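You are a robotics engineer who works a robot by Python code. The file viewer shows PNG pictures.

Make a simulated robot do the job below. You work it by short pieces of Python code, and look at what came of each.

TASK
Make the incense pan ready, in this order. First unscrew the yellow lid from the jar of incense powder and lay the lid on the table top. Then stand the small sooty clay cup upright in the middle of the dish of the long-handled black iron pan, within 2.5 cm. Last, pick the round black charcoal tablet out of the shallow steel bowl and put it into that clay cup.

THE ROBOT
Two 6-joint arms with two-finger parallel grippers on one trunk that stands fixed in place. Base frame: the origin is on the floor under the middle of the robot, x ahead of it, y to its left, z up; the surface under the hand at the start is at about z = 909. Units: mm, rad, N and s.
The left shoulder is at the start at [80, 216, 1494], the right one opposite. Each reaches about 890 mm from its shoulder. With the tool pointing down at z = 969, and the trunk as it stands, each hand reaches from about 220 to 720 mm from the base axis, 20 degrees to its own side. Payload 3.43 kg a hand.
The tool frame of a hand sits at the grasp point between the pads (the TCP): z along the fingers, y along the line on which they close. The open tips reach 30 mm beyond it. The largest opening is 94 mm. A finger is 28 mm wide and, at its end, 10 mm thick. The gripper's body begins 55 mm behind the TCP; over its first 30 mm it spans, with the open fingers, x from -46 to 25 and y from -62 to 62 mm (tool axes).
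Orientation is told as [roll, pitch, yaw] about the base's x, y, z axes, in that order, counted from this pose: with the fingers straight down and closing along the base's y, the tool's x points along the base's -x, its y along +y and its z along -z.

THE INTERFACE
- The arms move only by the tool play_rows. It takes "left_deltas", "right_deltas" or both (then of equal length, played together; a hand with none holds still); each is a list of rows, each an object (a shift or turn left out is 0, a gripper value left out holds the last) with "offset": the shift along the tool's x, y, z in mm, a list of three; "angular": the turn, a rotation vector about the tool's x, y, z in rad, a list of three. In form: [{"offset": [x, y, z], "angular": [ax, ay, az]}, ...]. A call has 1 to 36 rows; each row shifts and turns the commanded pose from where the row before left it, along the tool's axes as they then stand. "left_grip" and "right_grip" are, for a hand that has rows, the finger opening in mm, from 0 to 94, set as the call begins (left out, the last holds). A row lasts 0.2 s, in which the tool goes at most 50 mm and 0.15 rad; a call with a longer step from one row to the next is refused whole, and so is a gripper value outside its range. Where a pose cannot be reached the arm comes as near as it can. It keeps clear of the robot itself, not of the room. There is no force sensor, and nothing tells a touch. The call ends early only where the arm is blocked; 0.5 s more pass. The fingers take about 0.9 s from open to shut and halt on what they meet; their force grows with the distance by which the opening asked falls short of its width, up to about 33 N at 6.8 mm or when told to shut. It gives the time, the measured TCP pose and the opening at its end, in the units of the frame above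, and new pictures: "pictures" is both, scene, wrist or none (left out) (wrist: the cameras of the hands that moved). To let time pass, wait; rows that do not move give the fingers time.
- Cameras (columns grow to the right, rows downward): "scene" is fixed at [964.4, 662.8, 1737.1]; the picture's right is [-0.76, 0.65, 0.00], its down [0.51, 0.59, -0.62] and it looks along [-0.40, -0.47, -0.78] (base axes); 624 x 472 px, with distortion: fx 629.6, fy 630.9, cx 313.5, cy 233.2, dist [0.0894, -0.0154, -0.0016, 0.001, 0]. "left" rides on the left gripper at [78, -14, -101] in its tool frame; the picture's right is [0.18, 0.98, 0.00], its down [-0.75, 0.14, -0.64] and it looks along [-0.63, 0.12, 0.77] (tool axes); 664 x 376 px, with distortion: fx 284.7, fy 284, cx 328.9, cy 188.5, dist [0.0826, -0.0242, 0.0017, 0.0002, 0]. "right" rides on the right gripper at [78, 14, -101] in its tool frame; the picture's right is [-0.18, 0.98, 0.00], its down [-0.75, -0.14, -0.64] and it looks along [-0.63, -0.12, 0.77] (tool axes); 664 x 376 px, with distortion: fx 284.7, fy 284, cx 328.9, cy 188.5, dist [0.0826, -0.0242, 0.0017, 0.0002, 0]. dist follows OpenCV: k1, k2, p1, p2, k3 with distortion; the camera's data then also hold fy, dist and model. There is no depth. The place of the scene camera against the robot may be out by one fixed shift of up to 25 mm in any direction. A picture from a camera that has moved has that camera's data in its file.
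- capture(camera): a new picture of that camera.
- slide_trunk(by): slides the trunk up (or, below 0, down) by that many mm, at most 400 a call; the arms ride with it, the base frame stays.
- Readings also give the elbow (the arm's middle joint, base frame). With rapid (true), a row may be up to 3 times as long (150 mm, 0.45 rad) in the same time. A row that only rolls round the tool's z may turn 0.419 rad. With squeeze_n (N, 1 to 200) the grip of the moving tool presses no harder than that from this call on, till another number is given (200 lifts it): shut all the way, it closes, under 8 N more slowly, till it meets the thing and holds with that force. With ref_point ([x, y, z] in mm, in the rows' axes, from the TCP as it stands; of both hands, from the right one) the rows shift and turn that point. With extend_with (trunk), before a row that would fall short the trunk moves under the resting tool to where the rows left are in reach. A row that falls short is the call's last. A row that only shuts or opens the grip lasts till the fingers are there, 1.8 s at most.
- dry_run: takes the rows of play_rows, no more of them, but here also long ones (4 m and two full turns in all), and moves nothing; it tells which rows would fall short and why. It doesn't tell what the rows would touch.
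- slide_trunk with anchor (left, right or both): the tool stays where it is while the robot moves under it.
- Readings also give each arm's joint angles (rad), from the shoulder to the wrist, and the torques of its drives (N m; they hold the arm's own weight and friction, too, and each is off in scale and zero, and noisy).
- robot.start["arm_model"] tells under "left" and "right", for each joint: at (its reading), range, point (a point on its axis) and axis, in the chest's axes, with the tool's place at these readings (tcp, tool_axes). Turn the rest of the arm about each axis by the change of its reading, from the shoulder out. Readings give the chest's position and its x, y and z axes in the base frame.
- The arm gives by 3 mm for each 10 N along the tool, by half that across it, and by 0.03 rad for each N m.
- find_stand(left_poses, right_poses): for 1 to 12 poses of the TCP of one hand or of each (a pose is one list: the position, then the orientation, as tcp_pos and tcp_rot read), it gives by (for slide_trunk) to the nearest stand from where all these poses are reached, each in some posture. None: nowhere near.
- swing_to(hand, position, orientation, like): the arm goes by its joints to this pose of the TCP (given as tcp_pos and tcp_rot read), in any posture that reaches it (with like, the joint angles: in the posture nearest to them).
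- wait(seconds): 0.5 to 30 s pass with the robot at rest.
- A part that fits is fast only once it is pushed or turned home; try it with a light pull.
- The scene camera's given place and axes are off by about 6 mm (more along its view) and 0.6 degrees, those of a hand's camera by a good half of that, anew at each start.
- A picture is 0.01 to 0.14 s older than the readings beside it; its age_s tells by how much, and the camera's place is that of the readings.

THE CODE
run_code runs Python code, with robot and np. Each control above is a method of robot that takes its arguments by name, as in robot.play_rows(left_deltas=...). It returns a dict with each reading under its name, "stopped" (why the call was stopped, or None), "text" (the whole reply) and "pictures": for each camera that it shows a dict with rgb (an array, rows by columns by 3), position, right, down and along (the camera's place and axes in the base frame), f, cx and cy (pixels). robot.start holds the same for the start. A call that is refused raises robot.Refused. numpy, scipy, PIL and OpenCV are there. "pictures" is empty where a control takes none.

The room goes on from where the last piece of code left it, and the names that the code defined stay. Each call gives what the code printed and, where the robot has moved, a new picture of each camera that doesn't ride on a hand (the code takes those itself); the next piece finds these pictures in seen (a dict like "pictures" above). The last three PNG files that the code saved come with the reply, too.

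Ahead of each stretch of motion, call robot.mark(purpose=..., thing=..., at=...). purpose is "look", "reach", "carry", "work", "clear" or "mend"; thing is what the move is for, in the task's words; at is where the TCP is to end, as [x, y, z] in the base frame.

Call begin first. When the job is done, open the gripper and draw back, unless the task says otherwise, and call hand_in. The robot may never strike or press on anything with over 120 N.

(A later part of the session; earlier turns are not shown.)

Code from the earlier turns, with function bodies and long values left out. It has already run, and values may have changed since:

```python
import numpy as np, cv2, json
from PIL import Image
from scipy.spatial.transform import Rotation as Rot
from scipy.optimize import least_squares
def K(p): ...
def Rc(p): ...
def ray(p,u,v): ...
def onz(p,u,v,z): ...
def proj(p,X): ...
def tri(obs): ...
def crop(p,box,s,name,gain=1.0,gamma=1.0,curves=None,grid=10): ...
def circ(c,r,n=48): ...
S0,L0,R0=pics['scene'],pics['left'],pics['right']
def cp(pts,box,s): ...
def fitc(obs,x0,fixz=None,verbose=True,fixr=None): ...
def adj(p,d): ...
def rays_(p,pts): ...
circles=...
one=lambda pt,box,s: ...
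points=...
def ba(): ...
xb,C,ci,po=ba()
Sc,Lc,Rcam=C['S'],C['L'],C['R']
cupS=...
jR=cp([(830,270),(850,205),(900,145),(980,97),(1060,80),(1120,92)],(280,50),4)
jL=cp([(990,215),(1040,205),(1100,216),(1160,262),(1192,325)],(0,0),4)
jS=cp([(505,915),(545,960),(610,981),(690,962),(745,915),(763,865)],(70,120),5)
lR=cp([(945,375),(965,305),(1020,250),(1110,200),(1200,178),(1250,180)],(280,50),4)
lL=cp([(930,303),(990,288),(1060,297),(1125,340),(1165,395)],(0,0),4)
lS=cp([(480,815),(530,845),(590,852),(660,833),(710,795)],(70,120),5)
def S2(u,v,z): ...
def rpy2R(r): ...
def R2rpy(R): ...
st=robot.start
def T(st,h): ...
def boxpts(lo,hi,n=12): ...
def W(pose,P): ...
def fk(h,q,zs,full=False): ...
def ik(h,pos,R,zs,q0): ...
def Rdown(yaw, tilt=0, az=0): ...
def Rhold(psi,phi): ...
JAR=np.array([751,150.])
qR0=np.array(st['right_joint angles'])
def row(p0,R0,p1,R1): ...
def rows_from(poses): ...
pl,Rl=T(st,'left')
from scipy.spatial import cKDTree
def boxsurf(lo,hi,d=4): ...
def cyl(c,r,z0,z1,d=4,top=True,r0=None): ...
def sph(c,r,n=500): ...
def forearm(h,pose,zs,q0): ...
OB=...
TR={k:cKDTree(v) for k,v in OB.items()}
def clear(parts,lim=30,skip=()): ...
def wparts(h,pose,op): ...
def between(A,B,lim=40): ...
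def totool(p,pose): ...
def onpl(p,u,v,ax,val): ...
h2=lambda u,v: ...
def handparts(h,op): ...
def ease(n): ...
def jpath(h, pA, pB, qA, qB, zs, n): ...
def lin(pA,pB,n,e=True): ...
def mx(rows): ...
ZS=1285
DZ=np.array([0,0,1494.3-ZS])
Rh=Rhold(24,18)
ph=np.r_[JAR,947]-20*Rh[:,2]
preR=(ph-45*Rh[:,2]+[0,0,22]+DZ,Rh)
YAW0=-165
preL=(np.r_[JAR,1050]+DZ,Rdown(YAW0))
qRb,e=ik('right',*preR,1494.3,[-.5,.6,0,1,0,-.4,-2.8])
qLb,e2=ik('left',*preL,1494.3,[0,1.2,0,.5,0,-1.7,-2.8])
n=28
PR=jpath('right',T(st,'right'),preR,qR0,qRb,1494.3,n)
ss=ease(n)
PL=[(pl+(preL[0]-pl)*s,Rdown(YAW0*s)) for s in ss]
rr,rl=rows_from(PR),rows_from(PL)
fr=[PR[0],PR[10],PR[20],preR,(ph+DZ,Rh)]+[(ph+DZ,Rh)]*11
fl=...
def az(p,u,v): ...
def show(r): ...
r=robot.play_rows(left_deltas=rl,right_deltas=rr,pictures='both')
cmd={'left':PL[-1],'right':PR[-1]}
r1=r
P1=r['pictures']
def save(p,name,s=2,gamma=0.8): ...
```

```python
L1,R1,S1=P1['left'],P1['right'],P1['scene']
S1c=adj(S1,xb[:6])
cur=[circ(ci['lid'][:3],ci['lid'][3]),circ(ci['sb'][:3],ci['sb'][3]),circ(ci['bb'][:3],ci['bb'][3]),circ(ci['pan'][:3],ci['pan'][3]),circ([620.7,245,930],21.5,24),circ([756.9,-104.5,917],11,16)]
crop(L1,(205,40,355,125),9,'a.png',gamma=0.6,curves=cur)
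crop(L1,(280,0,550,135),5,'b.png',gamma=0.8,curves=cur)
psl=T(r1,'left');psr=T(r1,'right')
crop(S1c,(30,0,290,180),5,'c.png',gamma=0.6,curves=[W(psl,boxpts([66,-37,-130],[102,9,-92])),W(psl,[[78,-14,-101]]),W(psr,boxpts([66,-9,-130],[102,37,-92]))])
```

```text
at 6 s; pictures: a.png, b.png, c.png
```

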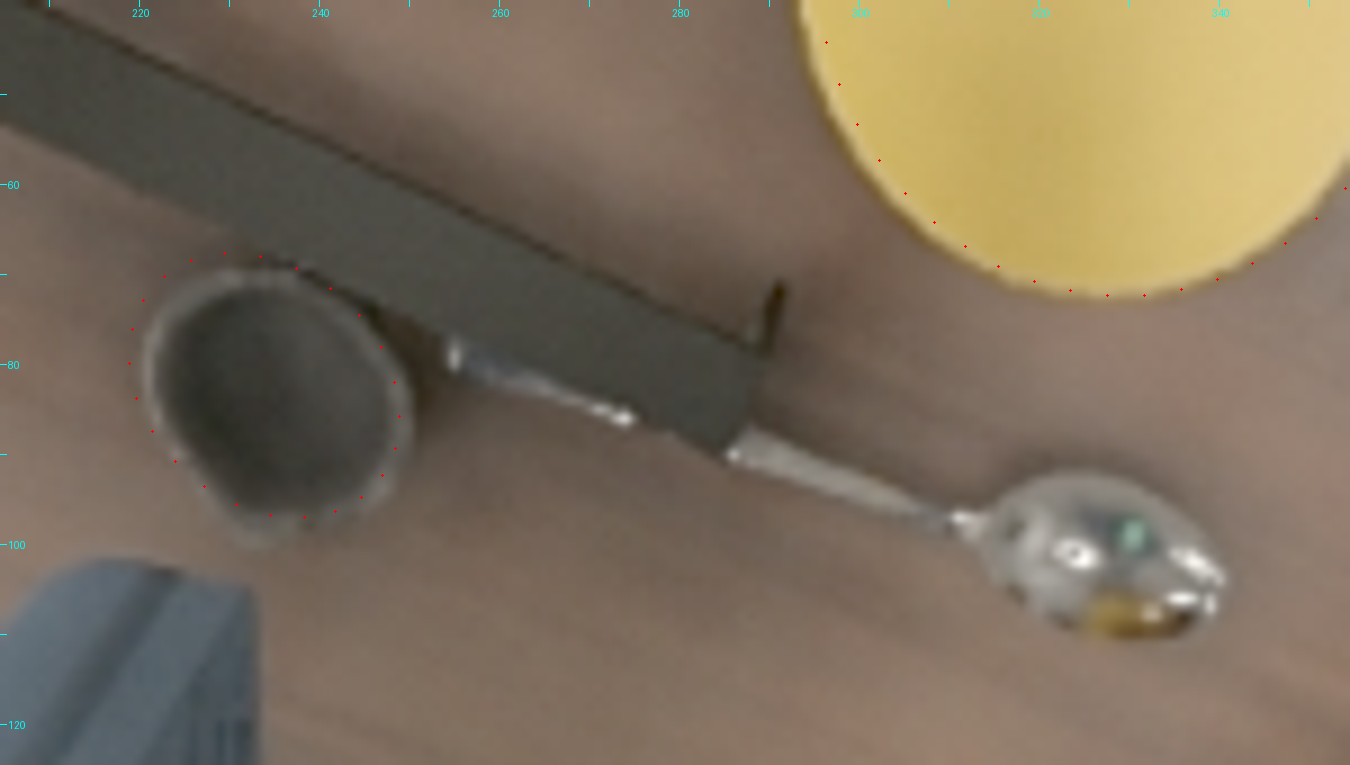

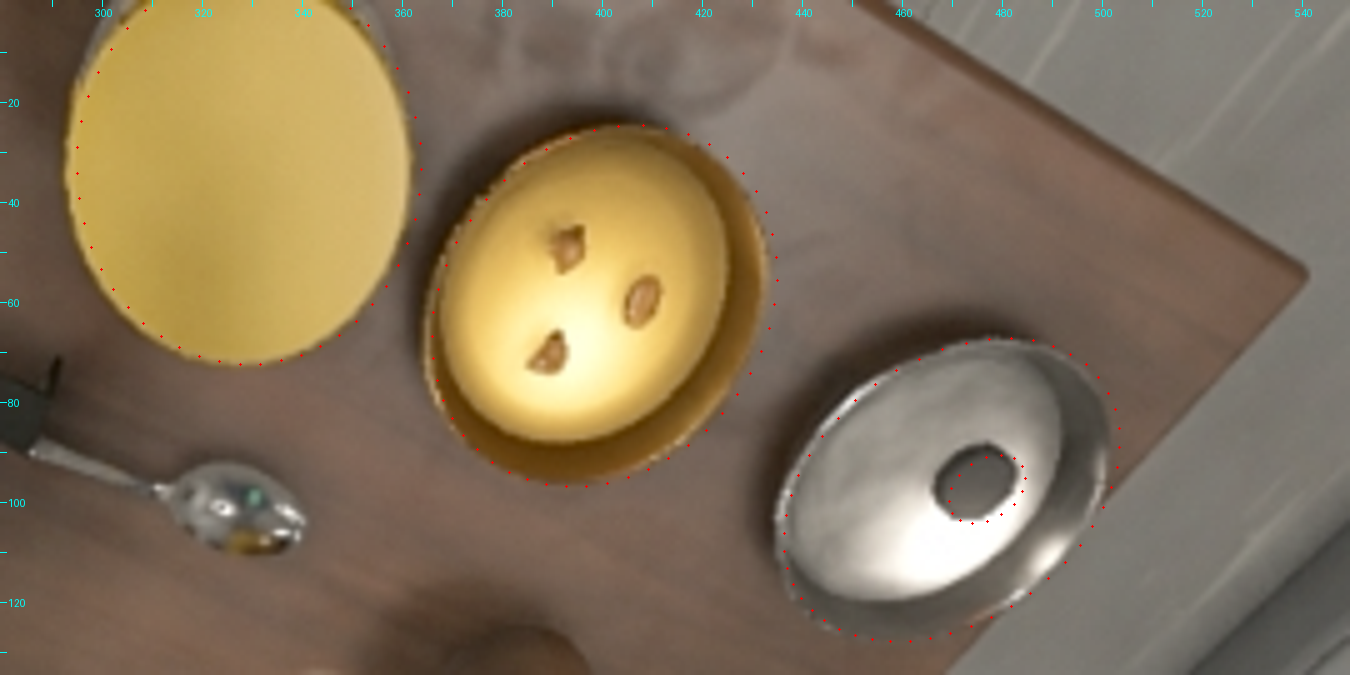

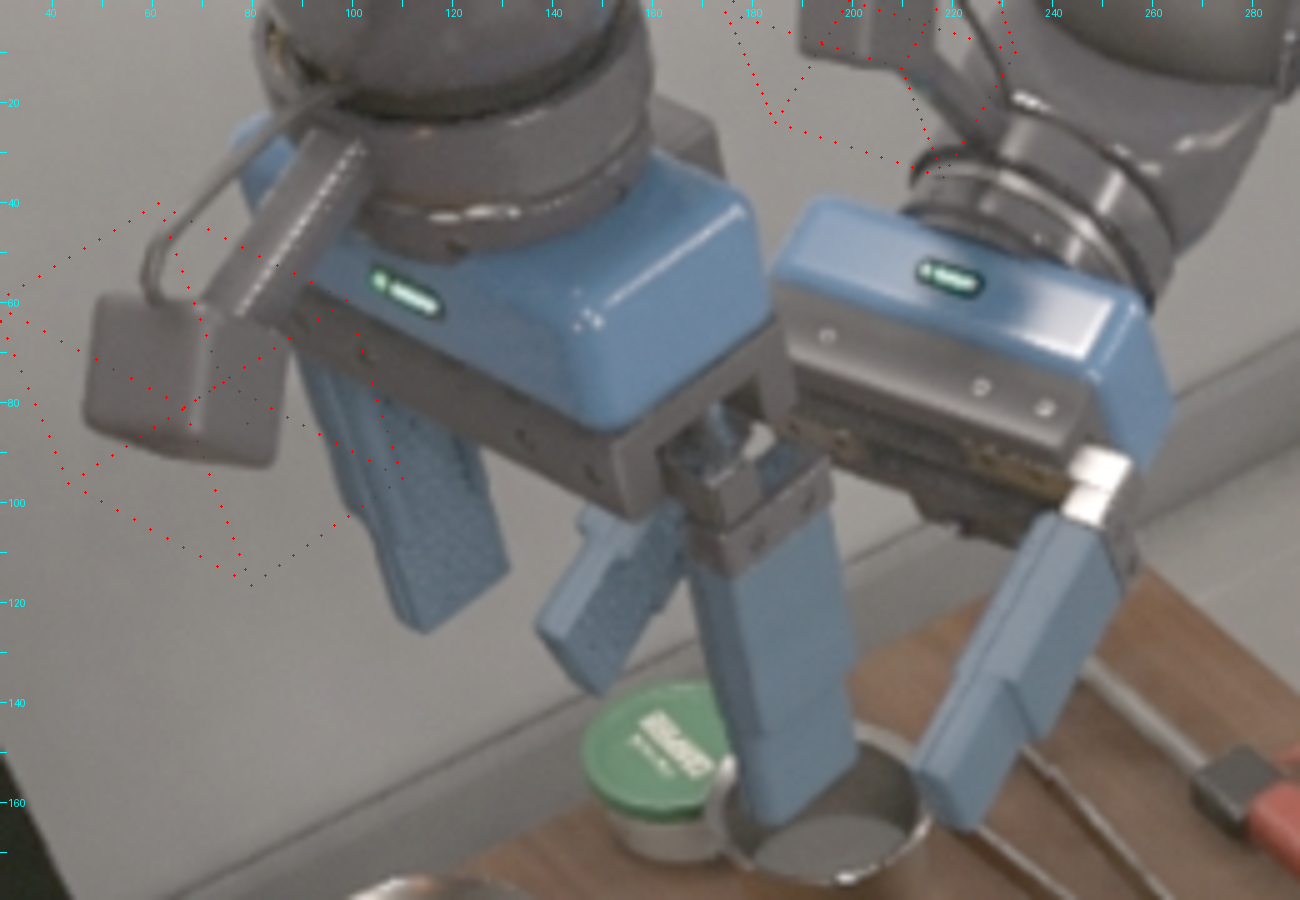

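```python
def adjc(p,d):
    M=Rc(p); q=dict(p); q['position']=np.array(p['position'],float)+M.T@d[:3]
    q['right'],q['down'],q['along']=Rot.from_rotvec(d[3:6]).as_matrix()@M; return q
views={'S':(S0,'S'),'L':(L0,'L'),'R':(R0,'R'),'L1':(L1,'L'),'R1':(R1,'R')}
circles['lid'][1]['L1']=cp([(66,160),(75,90),(125,10),(355,15),(398,80),(412,170),(390,265),(330,335),(245,366),(160,345),(95,275)],(280,0),5)
circles['lid'][1]['R1']=cp([(646,466),(655,438),(680,413),(713,404),(748,412),(772,432),(781,458)],(0,0),2)
circles['sb'][1]['L1']=cp([(775,520),(800,450),(870,385),(940,348),(1010,337),(1075,365),(1108,430),(1100,500),(1040,583),(960,628),(890,638),(805,605)],(280,0),5)
circles['bb'][1]['L1']=cp([(421,330),(445,250),(510,170),(580,130),(640,123),(720,155),(766,260),(745,360),(670,450),(570,485),(490,460),(440,400)],(280,0),5)
circles['cup']=([621,245,930,21.5],{'S':cupS,'L1':cp([(143,380),(160,315),(205,277),(260,268),(330,290),(390,350),(414,420),(395,490),(350,522),(160,440)],(205,40),9)})
circles['jarbase']=([751,150,911,41],{'R':jR,'L':jL,'S':jS})
circles['lidlow']=([751,150,977,40],{'R':lR,'L':lL,'S':lS})
points['tab'][1]['L1']=one((977,486),(280,0),5)
points['corner'][1]['L1']=one((1309,275),(280,0),5); points['corner'][1].pop('S',None);points['corner'][1].pop('R',None)
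points['r1'][1]['L1']=one((549,356),(280,0),5);points['r2'][1]['L1']=one((643,301),(280,0),5);points['r3'][1]['L1']=one((568,251),(280,0),5)
points['hend'][1]['L1']=one((768,357),(205,40),9)
points['spoonend']=([633,216,915],{'S':one((400,345),(200,210),5),'L1':one((455,355),(205,40),9)})
points['spoontip']=([656,79,918],{'S':one((100,112),(200,210),5),'L1':one((1226,590),(205,40),9),'R':one((954,68),(0,0),2)})
points['spout']=([592,242,930],{'S':one((600,268),(270,250),14),'L1':one((250,548),(205,40),9)})
def ba(verbose=True):
    cn=list(circles);pn=list(points);vn=[k for k in views if views[k][1]!='S']
    n0=18+6*len(vn)
    x0=np.concatenate([np.zeros(n0)]+[circles[c][0] for c in cn]+[points[c][0] for c in pn]).astype(float)
    def un(x):
        m={k:x[6*i:6*i+6] for i,k in enumerate('SLR')}
        C={k:adjc(p,m[t]+(x[18+6*vn.index(k):24+6*vn.index(k)] if t!='S' else 0)) for k,(p,t) in views.items()}
        return C,{c:x[n0+4*i:n0+4+4*i] for i,c in enumerate(cn)},{c:x[n0+4*len(cn)+3*i:n0+3+4*len(cn)+3*i] for i,c in enumerate(pn)},m
    def res(x):
        C,ci,po,m=un(x); out=[x[0:3]/14,x[3:6]/0.007,x[6:9]/2,x[9:12]/0.004,x[12:15]/2,x[15:18]/0.004,(x[18:n0].reshape(-1,6)/[.5,.5,.5,.002,.002,.002]).ravel()]
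        for c in cn:
            for k,pts in circles[c][1].items():
                o=C[k]['position'];d=rays_(C[k],pts);P=o+d*((ci[c][2]-o[2])/d[:,2])[:,None]
                sg=np.linalg.norm(ci[c][:3]-o)/C[k]['f']*0.7
                out.append((np.hypot(P[:,0]-ci[c][0],P[:,1]-ci[c][1])-ci[c][3])/sg)
        for c in pn:
            for k,uv in points[c][1].items(): out.append((proj(C[k],po[c])[0]-uv)/0.9)
        out.append([(po['corner'][2]-909)/2,(po['ash'][2]-909)/2])
        return np.concatenate(out)
    s=least_squares(res,x0,loss='soft_l1',x_scale='jac',max_nfev=40)
    C,ci,po,m=un(s.x)
    if verbose:
        print('rms',np.sqrt(np.mean(s.fun**2))); print(np.round(s.x[:18].reshape(3,6),4))
        for k,v in {**ci,**po}.items(): print(k,np.round(v,1))
    return m,C,ci,po
mount,C,ci,po=ba()
```

```text
rms 0.569970904115103
[[ 2.4984  9.3381  0.1003  0.0002 -0.0086  0.0094]
 [ 0.1835 -1.0091  0.6522  0.0005 -0.0026 -0.0036]
 [ 0.8047  0.7125 -0.5874  0.0002  0.0012 -0.0007]]
lid [751.3 150.4 994.   39.5]
sb [750.9 -87.5 930.   47.4]
bb [750.7  38.8 929.8  47.8]
pan [659.  443.9 963.4  69. ]
cup [617.5 241.4 922.   21.8]
jarbase [750.9 150.6 911.7  41. ]
lidlow [751.2 150.2 977.7  40. ]
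tab [ 757.1 -103.5  917.2]
corner [ 840.2 -149.4  907.5]
r1 [734.4  39.7 916. ]
r2 [758.2  23.3 914.6]
r3 [760.4  50.9 914. ]
ash [729.9 367.  908.6]
hend [668.  171.3 941.8]
spoonend [637.9 217.5 918.9]
spoontip [656.9  80.9 917.6]
spout [591.2 239.8 925.2]
at 6 s; pictures: none, as the robot has not moved
```

```python
JAR=np.array([751.2,150.4])
pre=(cmd['right'][0]-DZ,cmd['right'][1])
A=wparts('right',pre,94);A['fore']=forearm('right',pre,ZS,qRb)[0]
cl=clear(A,40);print(cl)
assert min(cl.values())>5
r=robot.slide_trunk(by=-209.3);show(r)
cmd={h:(cmd[h][0]-DZ,cmd[h][1]) for h in cmd}
print(cmd['left'][0],cmd['right'][0])
def cap(c):
    p=robot.capture(camera=c)['pictures'][c]; return p
L2,R2=cap('left'),cap('right'); r2=r
L2c,R2c=adjc(L2,mount['L']),adjc(R2,mount['R'])
cur=[circ(ci[k][:3],ci[k][3]) for k in ('lid','lidlow','jarbase','sb','bb','pan','cup')]
crop(L2c,(0,0,664,376),2,'a.png',gamma=0.8,curves=cur,grid=20);crop(R2c,(0,0,664,376),2,'b.png',gamma=0.8,curves=cur,grid=20)
```

```text
{'fing-tumbler': 33.1, 'fing-brass': 36.5, 'fing-handle': 30.3, 'fing-jar': 14.4, 'body-tumbler': 15.3, 'wrist-tumbler': 33.7}
stopped None
t 9.2
left_tcp_pos [751.5, 149.4, 1051.5]
left_tcp_rot [-0.004, 0.0, -2.878]
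left_opening 94.1
left_joint angles [-0.099, 1.286, 0.0, 0.515, -0.002, -1.803, -2.779]
left_joint torques [-1.19, 25.93, 1.74, 6.47, -0.18, 0.0, 0.26]
right_tcp_pos [694.1, 125.8, 989.4]
right_tcp_rot [0.009, 1.258, -2.712]
right_opening 94.0
right_joint angles [-0.541, 0.469, 0.0, 1.449, -0.183, -0.668, -2.962]
right_joint torques [-1.98, 10.7, 0.19, 9.08, 0.12, 1.17, -0.13]
chest position [-0.7, -0.5, 1286.5]
[ 751.  150. 1050.] [694.52583157 124.85608024 989.08610463]
at 9 s; pictures: scene, a.png, b.png
```

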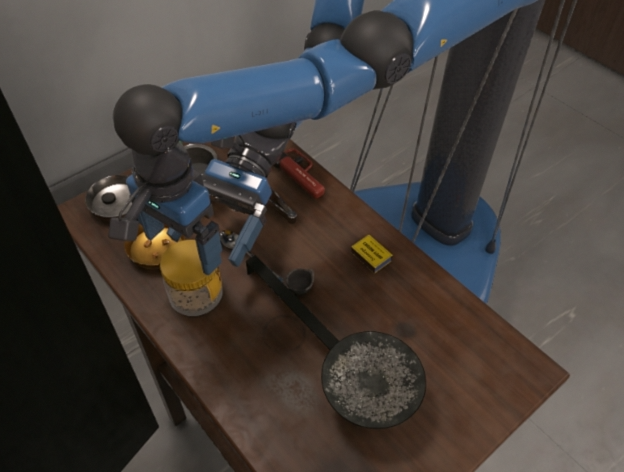

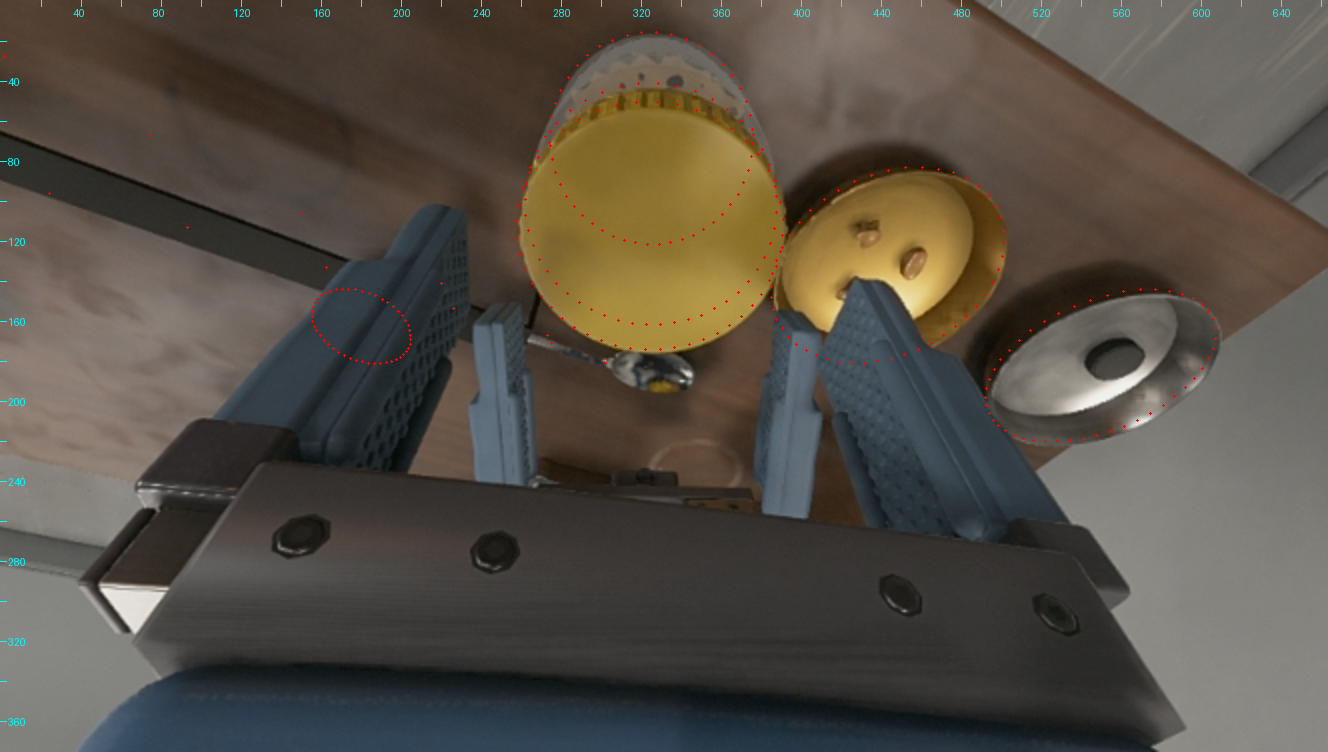

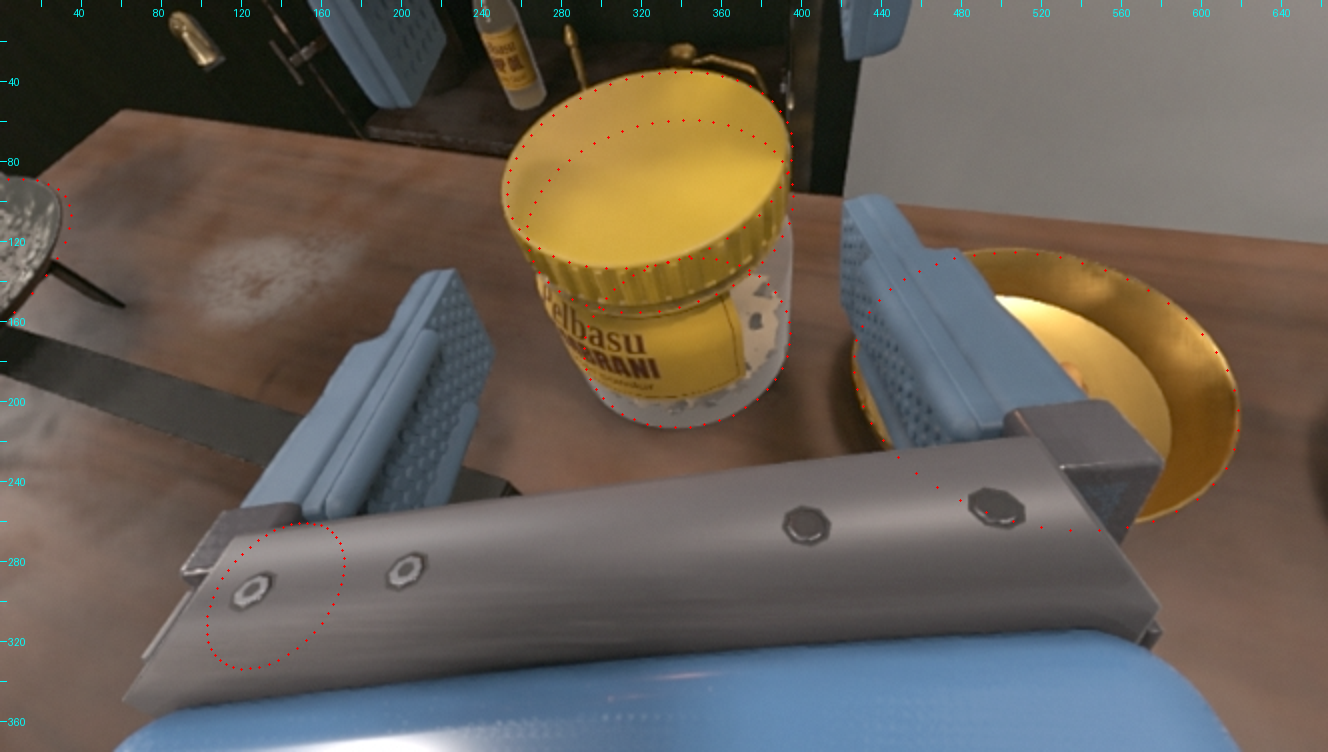

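```python
crop(R2c,(240,25,410,225),6,'a.png',gamma=0.9,curves=[circ([*JAR,994],39.5),circ([*JAR,980],40)])
crop(L2c,(250,10,405,185),6,'b.png',gamma=0.8,curves=[circ([*JAR,994],39.5),circ([*JAR,980],40)])
crop(L2c,(480,130,620,235),8,'c.png',gamma=0.8)
```

```text
at 9 s; pictures: a.png, b.png, c.png
```

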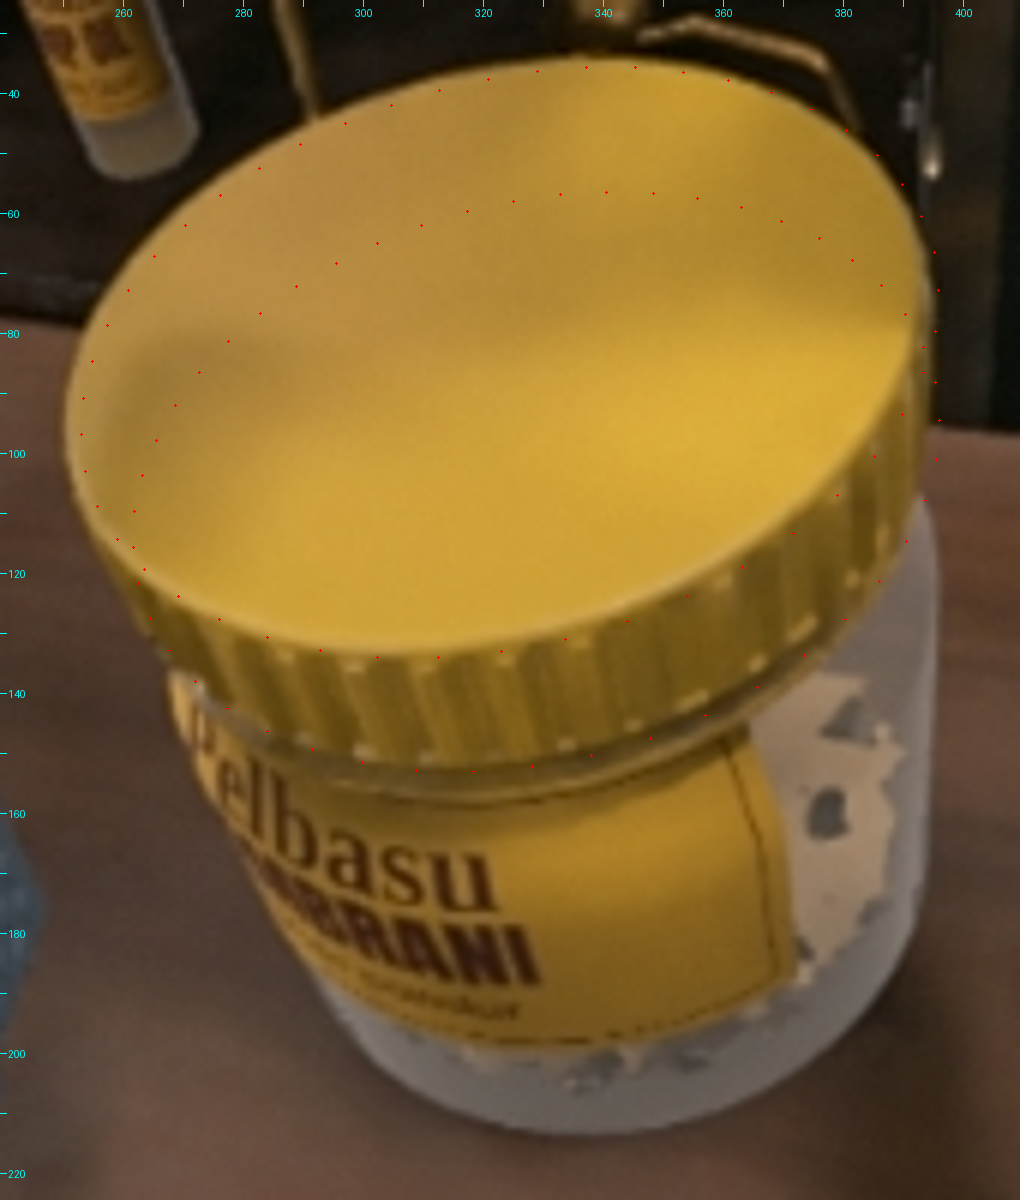

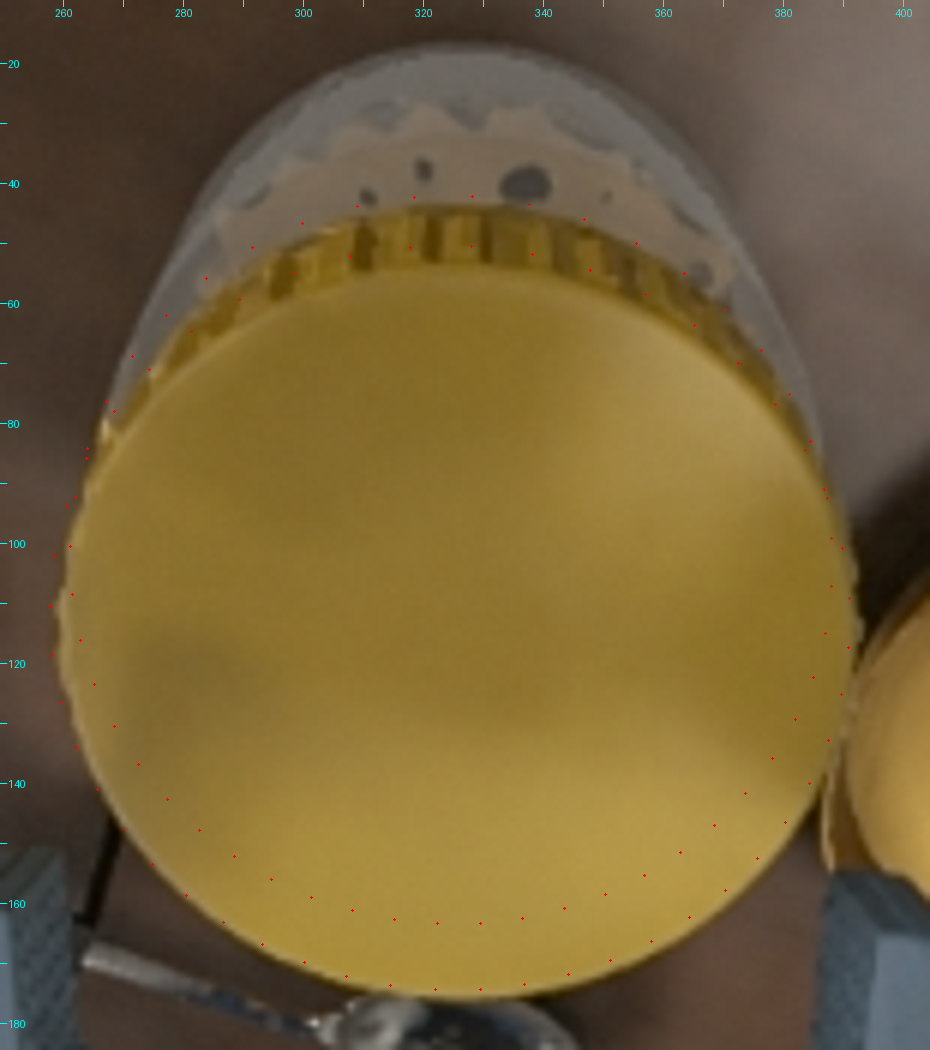

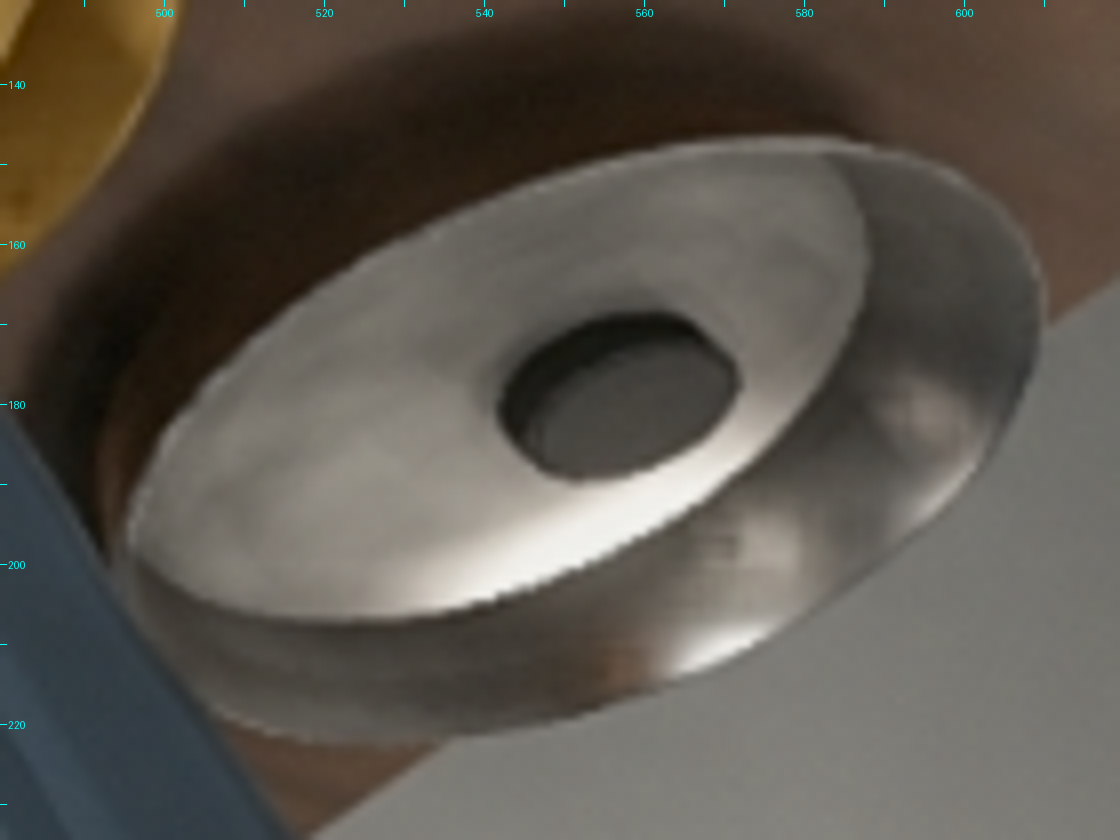

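```python
JAR=np.array([750.9,150.4])
Rh=Rhold(24,18);ph=np.r_[JAR,947]-20*Rh[:,2]
sl=(np.array(r['left_tcp_pos']),cmd['left'][1]);sr=(np.array(r['right_tcp_pos']),cmd['right'][1])
PL=lin(sl,(np.r_[JAR,1011.0],sl[1]),6);PR=lin(sr,(ph,Rh),6)
for a,b in zip(PL,PR): print(clear(wparts('right',b,94),12),between(wparts('right',b,94),wparts('left',a,94),12))
rl,rr=rows_from(PL),rows_from(PR)
d=robot.dry_run(left_deltas=rl,right_deltas=rr)['text'];print(d)
assert d.startswith('every')
robot.mark(purpose='reach',thing='jar of incense powder and its yellow lid',at=[751,150,1011])
r=robot.play_rows(left_deltas=rl,right_deltas=rr,pictures='wrist');show(r);print(ph)
cmd={'left':PL[-1],'right':PR[-1]}
save(r['pictures']['left'],'a.png');save(r['pictures']['right'],'b.png')
```

```text
{} {}
{} {}
{'fing-jar': 9.1} {}
{'fing-jar': 6.2} {}
{'fing-jar': 5.5} {}
{'fing-brass': 10.7, 'fing-handle': 10.1, 'fing-jar': 5.6, 'body-spoon': 8.5} {}
{'fing-brass': 9.6, 'fing-handle': 9.0, 'fing-jar': 5.6, 'body-handle': 9.8, 'body-spoon': 6.6} {'fing-fing': 11.3}
every row is in reach
stopped None
t 10.8
left_tcp_pos [751.6, 149.6, 1011.2]
left_tcp_rot [-0.004, 0.0, -2.878]
left_opening 94.1
left_joint angles [-0.099, 1.251, 0.0, 0.461, -0.002, -1.714, -2.779]
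left_joint torques [-1.09, 25.18, 1.66, 6.05, 0.03, -0.01, 0.23]
right_tcp_pos [734.8, 143.8, 953.3]
right_tcp_rot [0.007, 1.258, -2.712]
right_opening 94.0
right_joint angles [-0.531, 0.586, 0.0, 1.136, -0.229, -0.476, -2.906]
right_joint torques [-1.16, 13.05, 0.2, 9.08, 0.29, 1.16, -0.25]
chest position [0.4, -0.0, 1287.0]
[733.52333279 142.6634093  953.18033989]
at 11 s; pictures: scene, a.png, b.png
```

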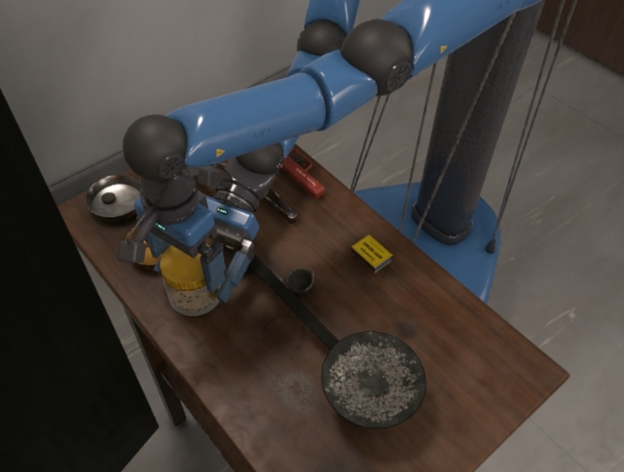

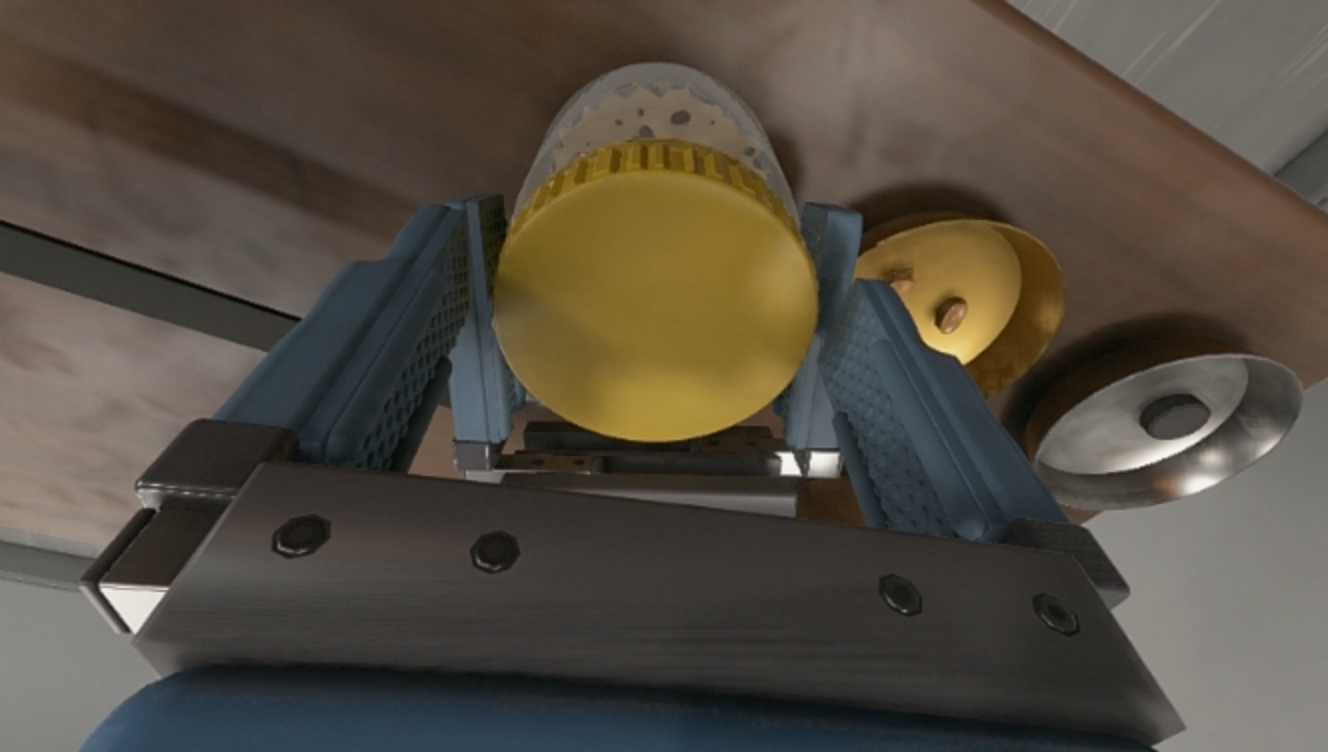

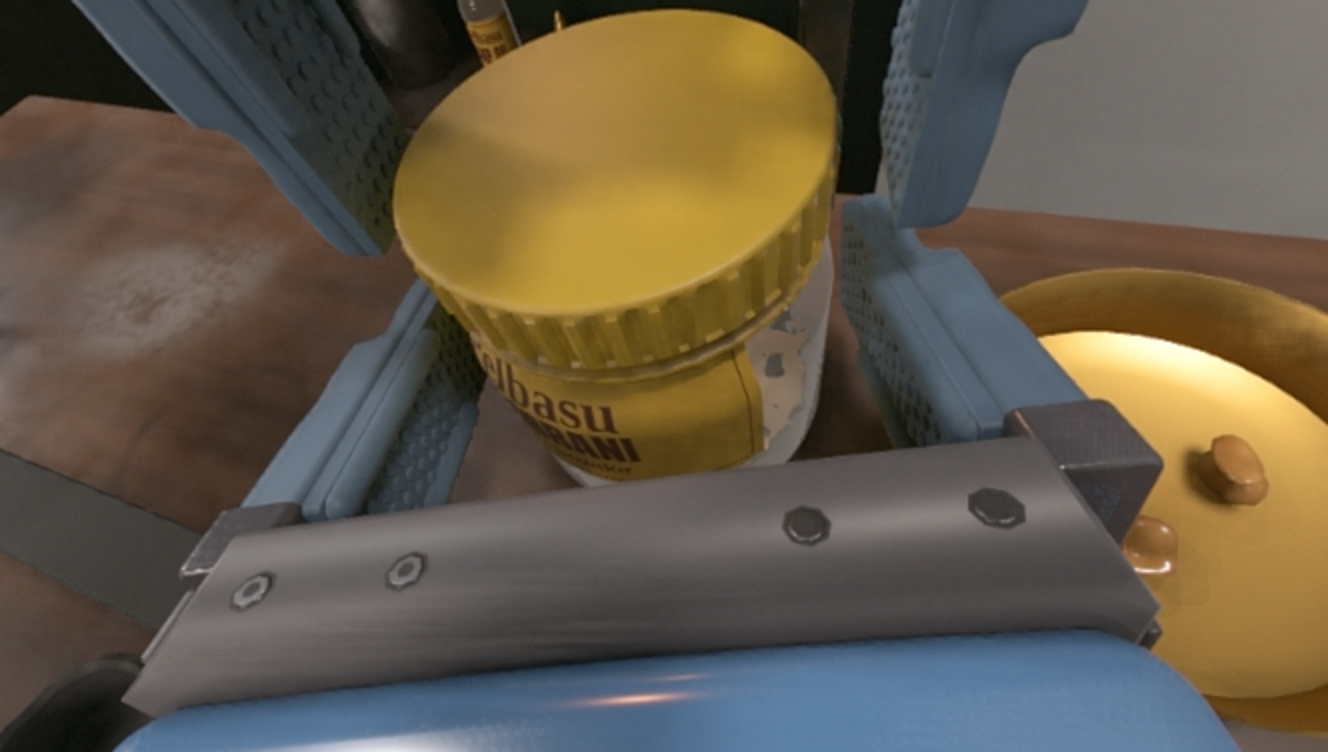

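```python
L3,R3=r['pictures']['left'],r['pictures']['right']
Z=[{'offset':[0,0,0],'angular':[0,0,0]}]
robot.mark(purpose='work',thing='yellow lid of the jar',at=[751,150,1011])
r=robot.play_rows(left_deltas=Z,right_deltas=Z,left_grip=0,right_grip=0,pictures='wrist');show(r)
L4,R4=r['pictures']['left'],r['pictures']['right'];r4=r
save(L4,'a.png');save(R4,'b.png')
```

```text
stopped None
t 12.0
left_tcp_pos [750.4, 150.1, 1010.5]
left_tcp_rot [-0.003, 0.001, -2.878]
left_opening 77.1
left_joint angles [-0.098, 1.236, 0.0, 0.494, -0.003, -1.73, -2.78]
left_joint torques [-1.63, 24.49, 1.57, 6.16, 0.38, -0.24, 0.22]
right_tcp_pos [734.4, 143.3, 953.4]
right_tcp_rot [0.009, 1.257, -2.712]
right_opening 80.0
right_joint angles [-0.531, 0.585, 0.0, 1.141, -0.23, -0.48, -2.906]
right_joint torques [-2.99, 13.85, 0.8, 10.04, 0.2, 1.49, -0.23]
chest position [0.4, -0.0, 1287.0]
at 12 s; pictures: scene, a.png, b.png
```

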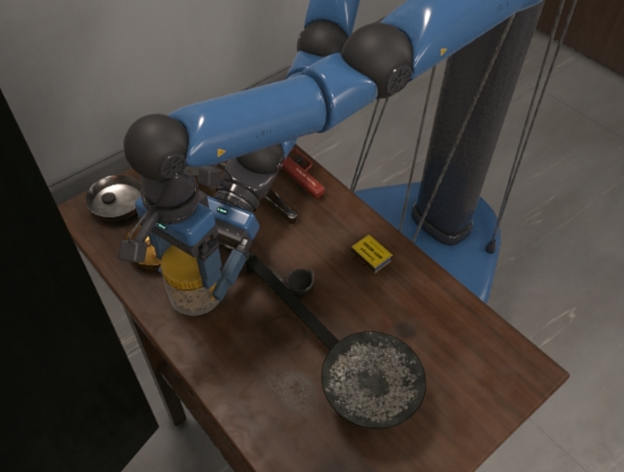

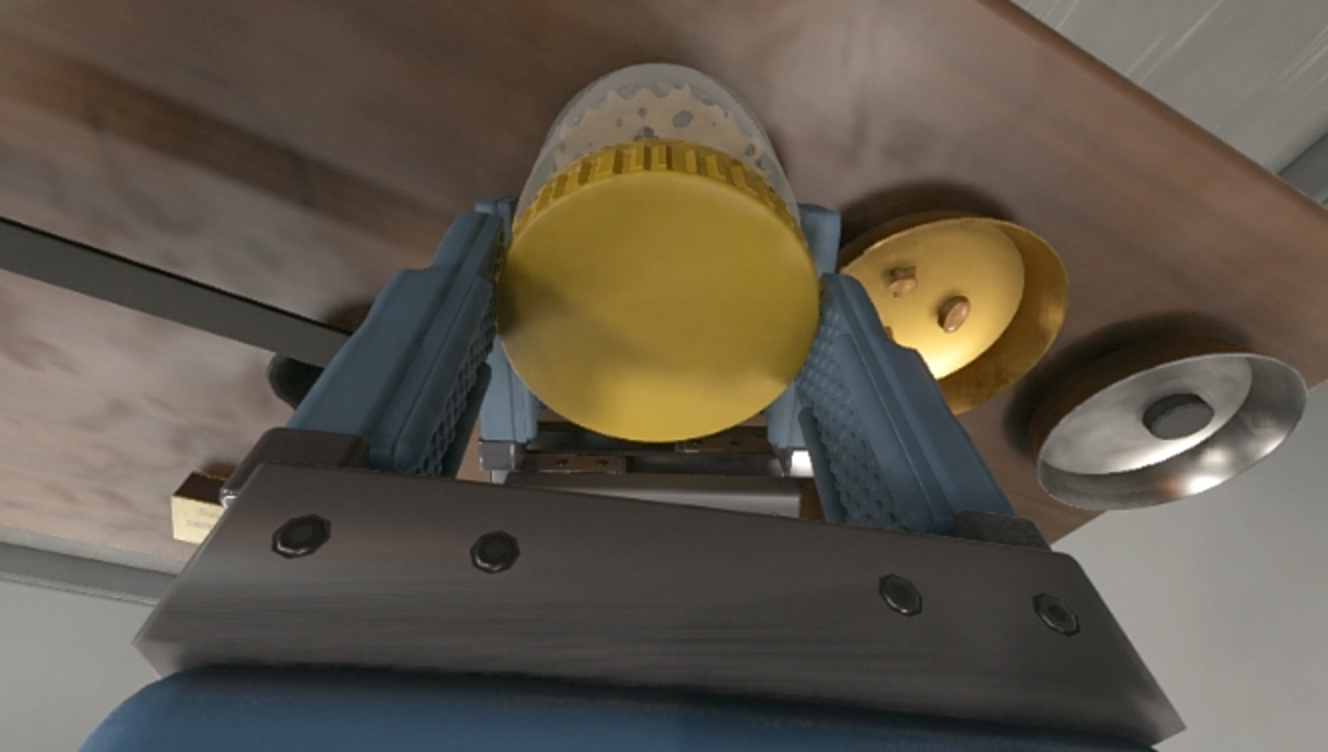

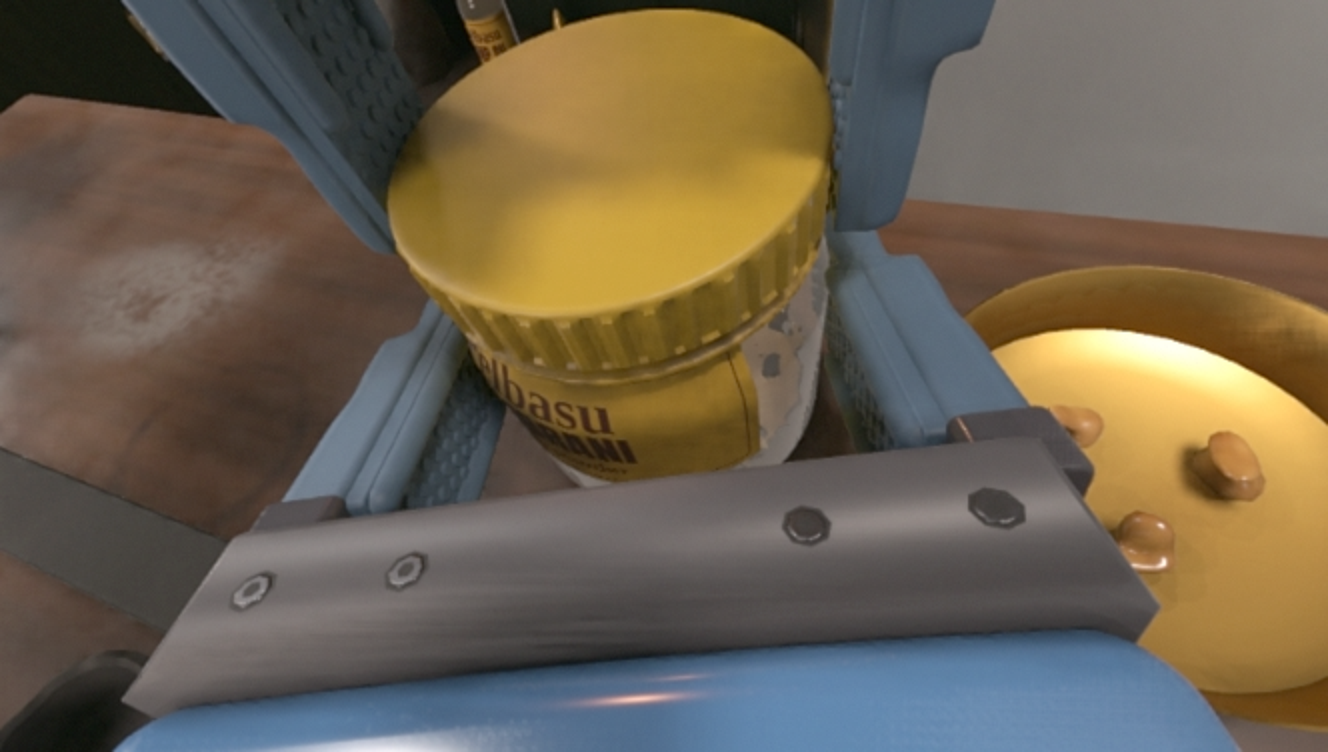

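```python
def turn(angs,rise): 
    tot=sum(angs); return [{'offset':[0,0,-rise*a/tot],'angular':[0,0,-a]} for a in angs]
angs=[0.05,0.1]+[0.148]*10+[0.08]
rows=turn(angs,0.8)
d=robot.dry_run(left_deltas=rows)['text'];print(d,sum(angs))
r=robot.play_rows(left_deltas=rows,pictures='both');show(r)
L5=r['pictures']['left'];R5=cap('right');r5=r
save(L5,'a.png');save(R5,'b.png')
```

```text
every row is in reach 1.71
stopped None
t 15.0
left_tcp_pos [749.5, 151.6, 1012.4]
left_tcp_rot [-0.005, 0.005, -1.177]
left_opening 77.1
left_joint angles [-0.098, 1.236, 0.0, 0.497, -0.002, -1.737, -1.08]
left_joint torques [-2.85, 24.87, 1.4, 7.01, 0.56, 0.75, 0.48]
right_tcp_pos [734.5, 140.8, 953.6]
right_tcp_rot [-0.002, 1.252, -2.724]
right_opening 80.0
right_joint angles [-0.529, 0.59, 0.0, 1.134, -0.225, -0.483, -2.906]
right_joint torques [-6.42, 13.01, 0.62, 9.87, 0.49, 1.72, -0.16]
chest position [0.4, -0.0, 1287.0]
at 15 s; pictures: scene, a.png, b.png
```

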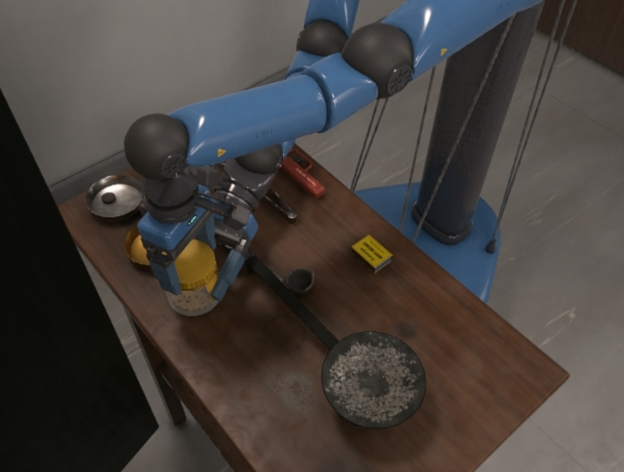

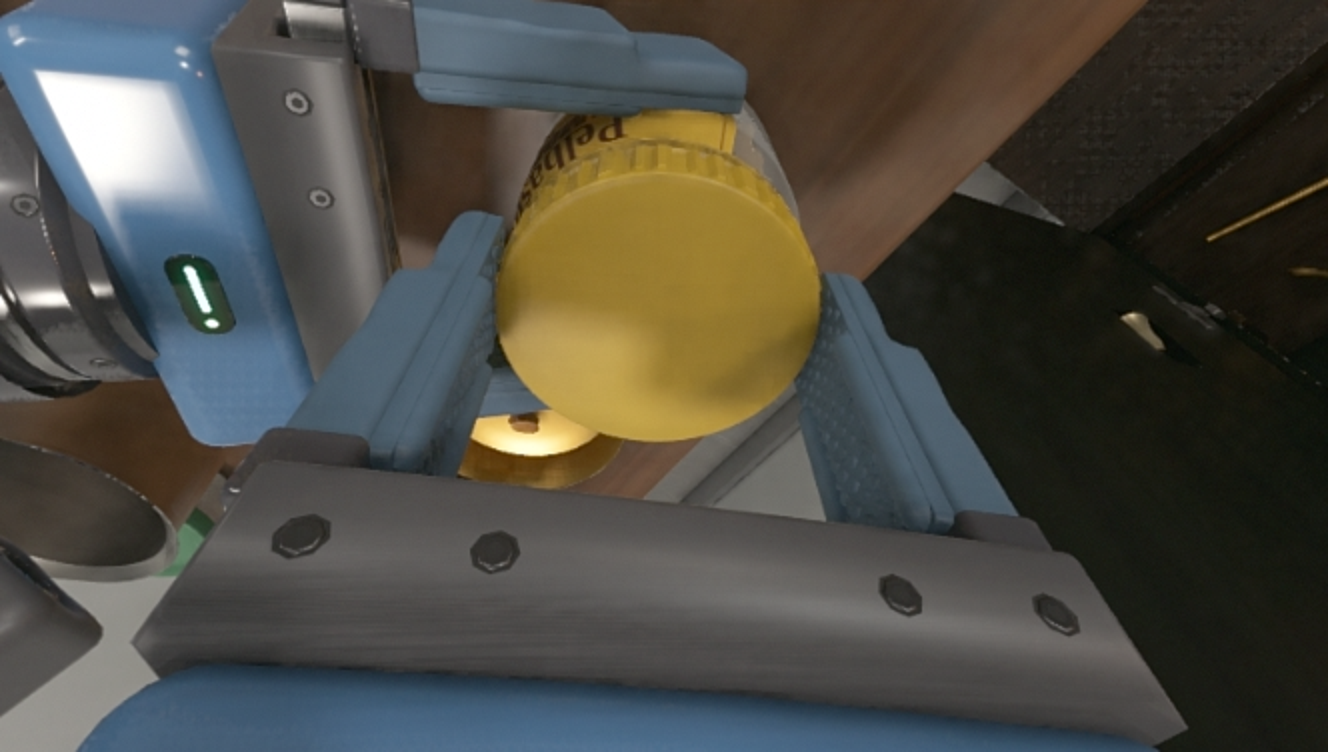

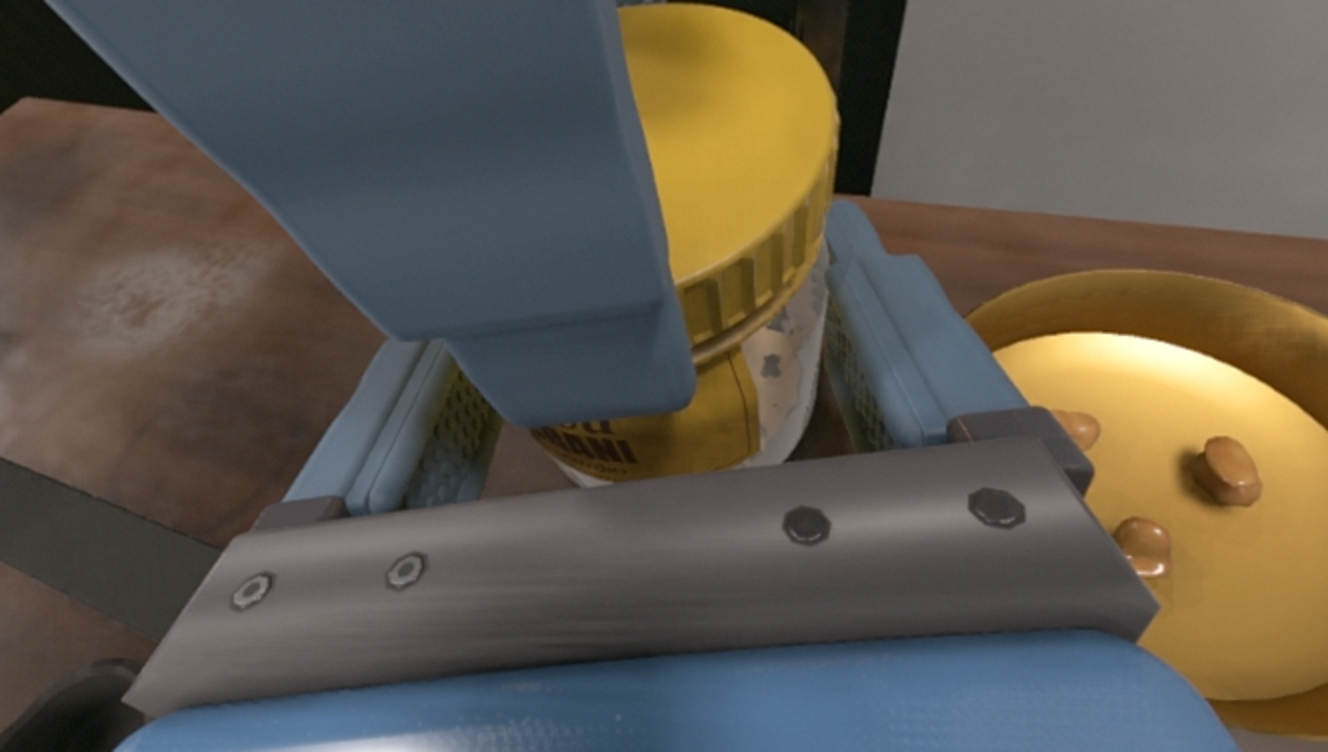

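```python
from scipy.ndimage import map_coordinates, gaussian_filter
def edgefit(p,c,r,rng=2.5,n=72,sel=None,sign=0):
    g=gaussian_filter(p['rgb'].astype(float),(0.7,0.7,0)); pts=[]
    for t in np.linspace(0,2*np.pi,n,endpoint=False):
        if sel and not sel(t): continue
        rs=r+np.linspace(-rng,rng,41); P=np.c_[c[0]+rs*np.cos(t),c[1]+rs*np.sin(t),np.full(41,c[2])]
        uv=proj(p,P)
        if uv.min()<1 or uv[:,0].max()>g.shape[1]-2 or uv[:,1].max()>g.shape[0]-2: continue
        v=np.stack([map_coordinates(g[...,k],[uv[:,1],uv[:,0]],order=3,prefilter=False) for k in range(3)],1)
        d=np.diff(v,axis=0); d=np.linalg.norm(d,axis=1) if sign==0 else sign*d.sum(1)
        i=d.argmax()
        if 0<i<39: pts.append((uv[i]+uv[i+1])/2)
    return np.array(pts)
for nm,L,rr_ in (('L4',L4,r4),('L5',L5,r5)):
    Lc_=adjc(L,mount['L']);ps=T(rr_,'left');zt=ps[0][2]-16.8
    pts=edgefit(Lc_,[*ps[0][:2],zt],39.5,3)
    x=fitc([(Lc_,pts)],[751,150,zt,39.5],fixz=zt); print(nm,'lid centre in tool',np.round(ps[1].T@(x[:3]-ps[0]),1))
    x=fitc([(Lc_,pts)],[751,150,zt,39.5],fixr=39.5); print(nm,'lid centre in tool',np.round(ps[1].T@(x[:3]-ps[0]),1))
crop(R4,(330,0,440,220),4,'a.png');crop(R5,(330,0,440,220),4,'b.png')
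```

```text
[749.7 149.2 993.7  40.2] rms 0.75
L4 lid centre in tool [-0.9  0.8 16.8]
[750.9 149.7 995.7  39.5] rms 0.74
L4 lid centre in tool [ 0.4  0.5 14.8]
[750.4 151.9 995.6  40.5] rms 1.26
L5 lid centre in tool [-0.2  1.  16.8]
[749.3 153.5 998.5  39.5] rms 1.23
L5 lid centre in tool [ 1.8  0.6 13.9]
at 15 s; pictures: a.png, b.png
```

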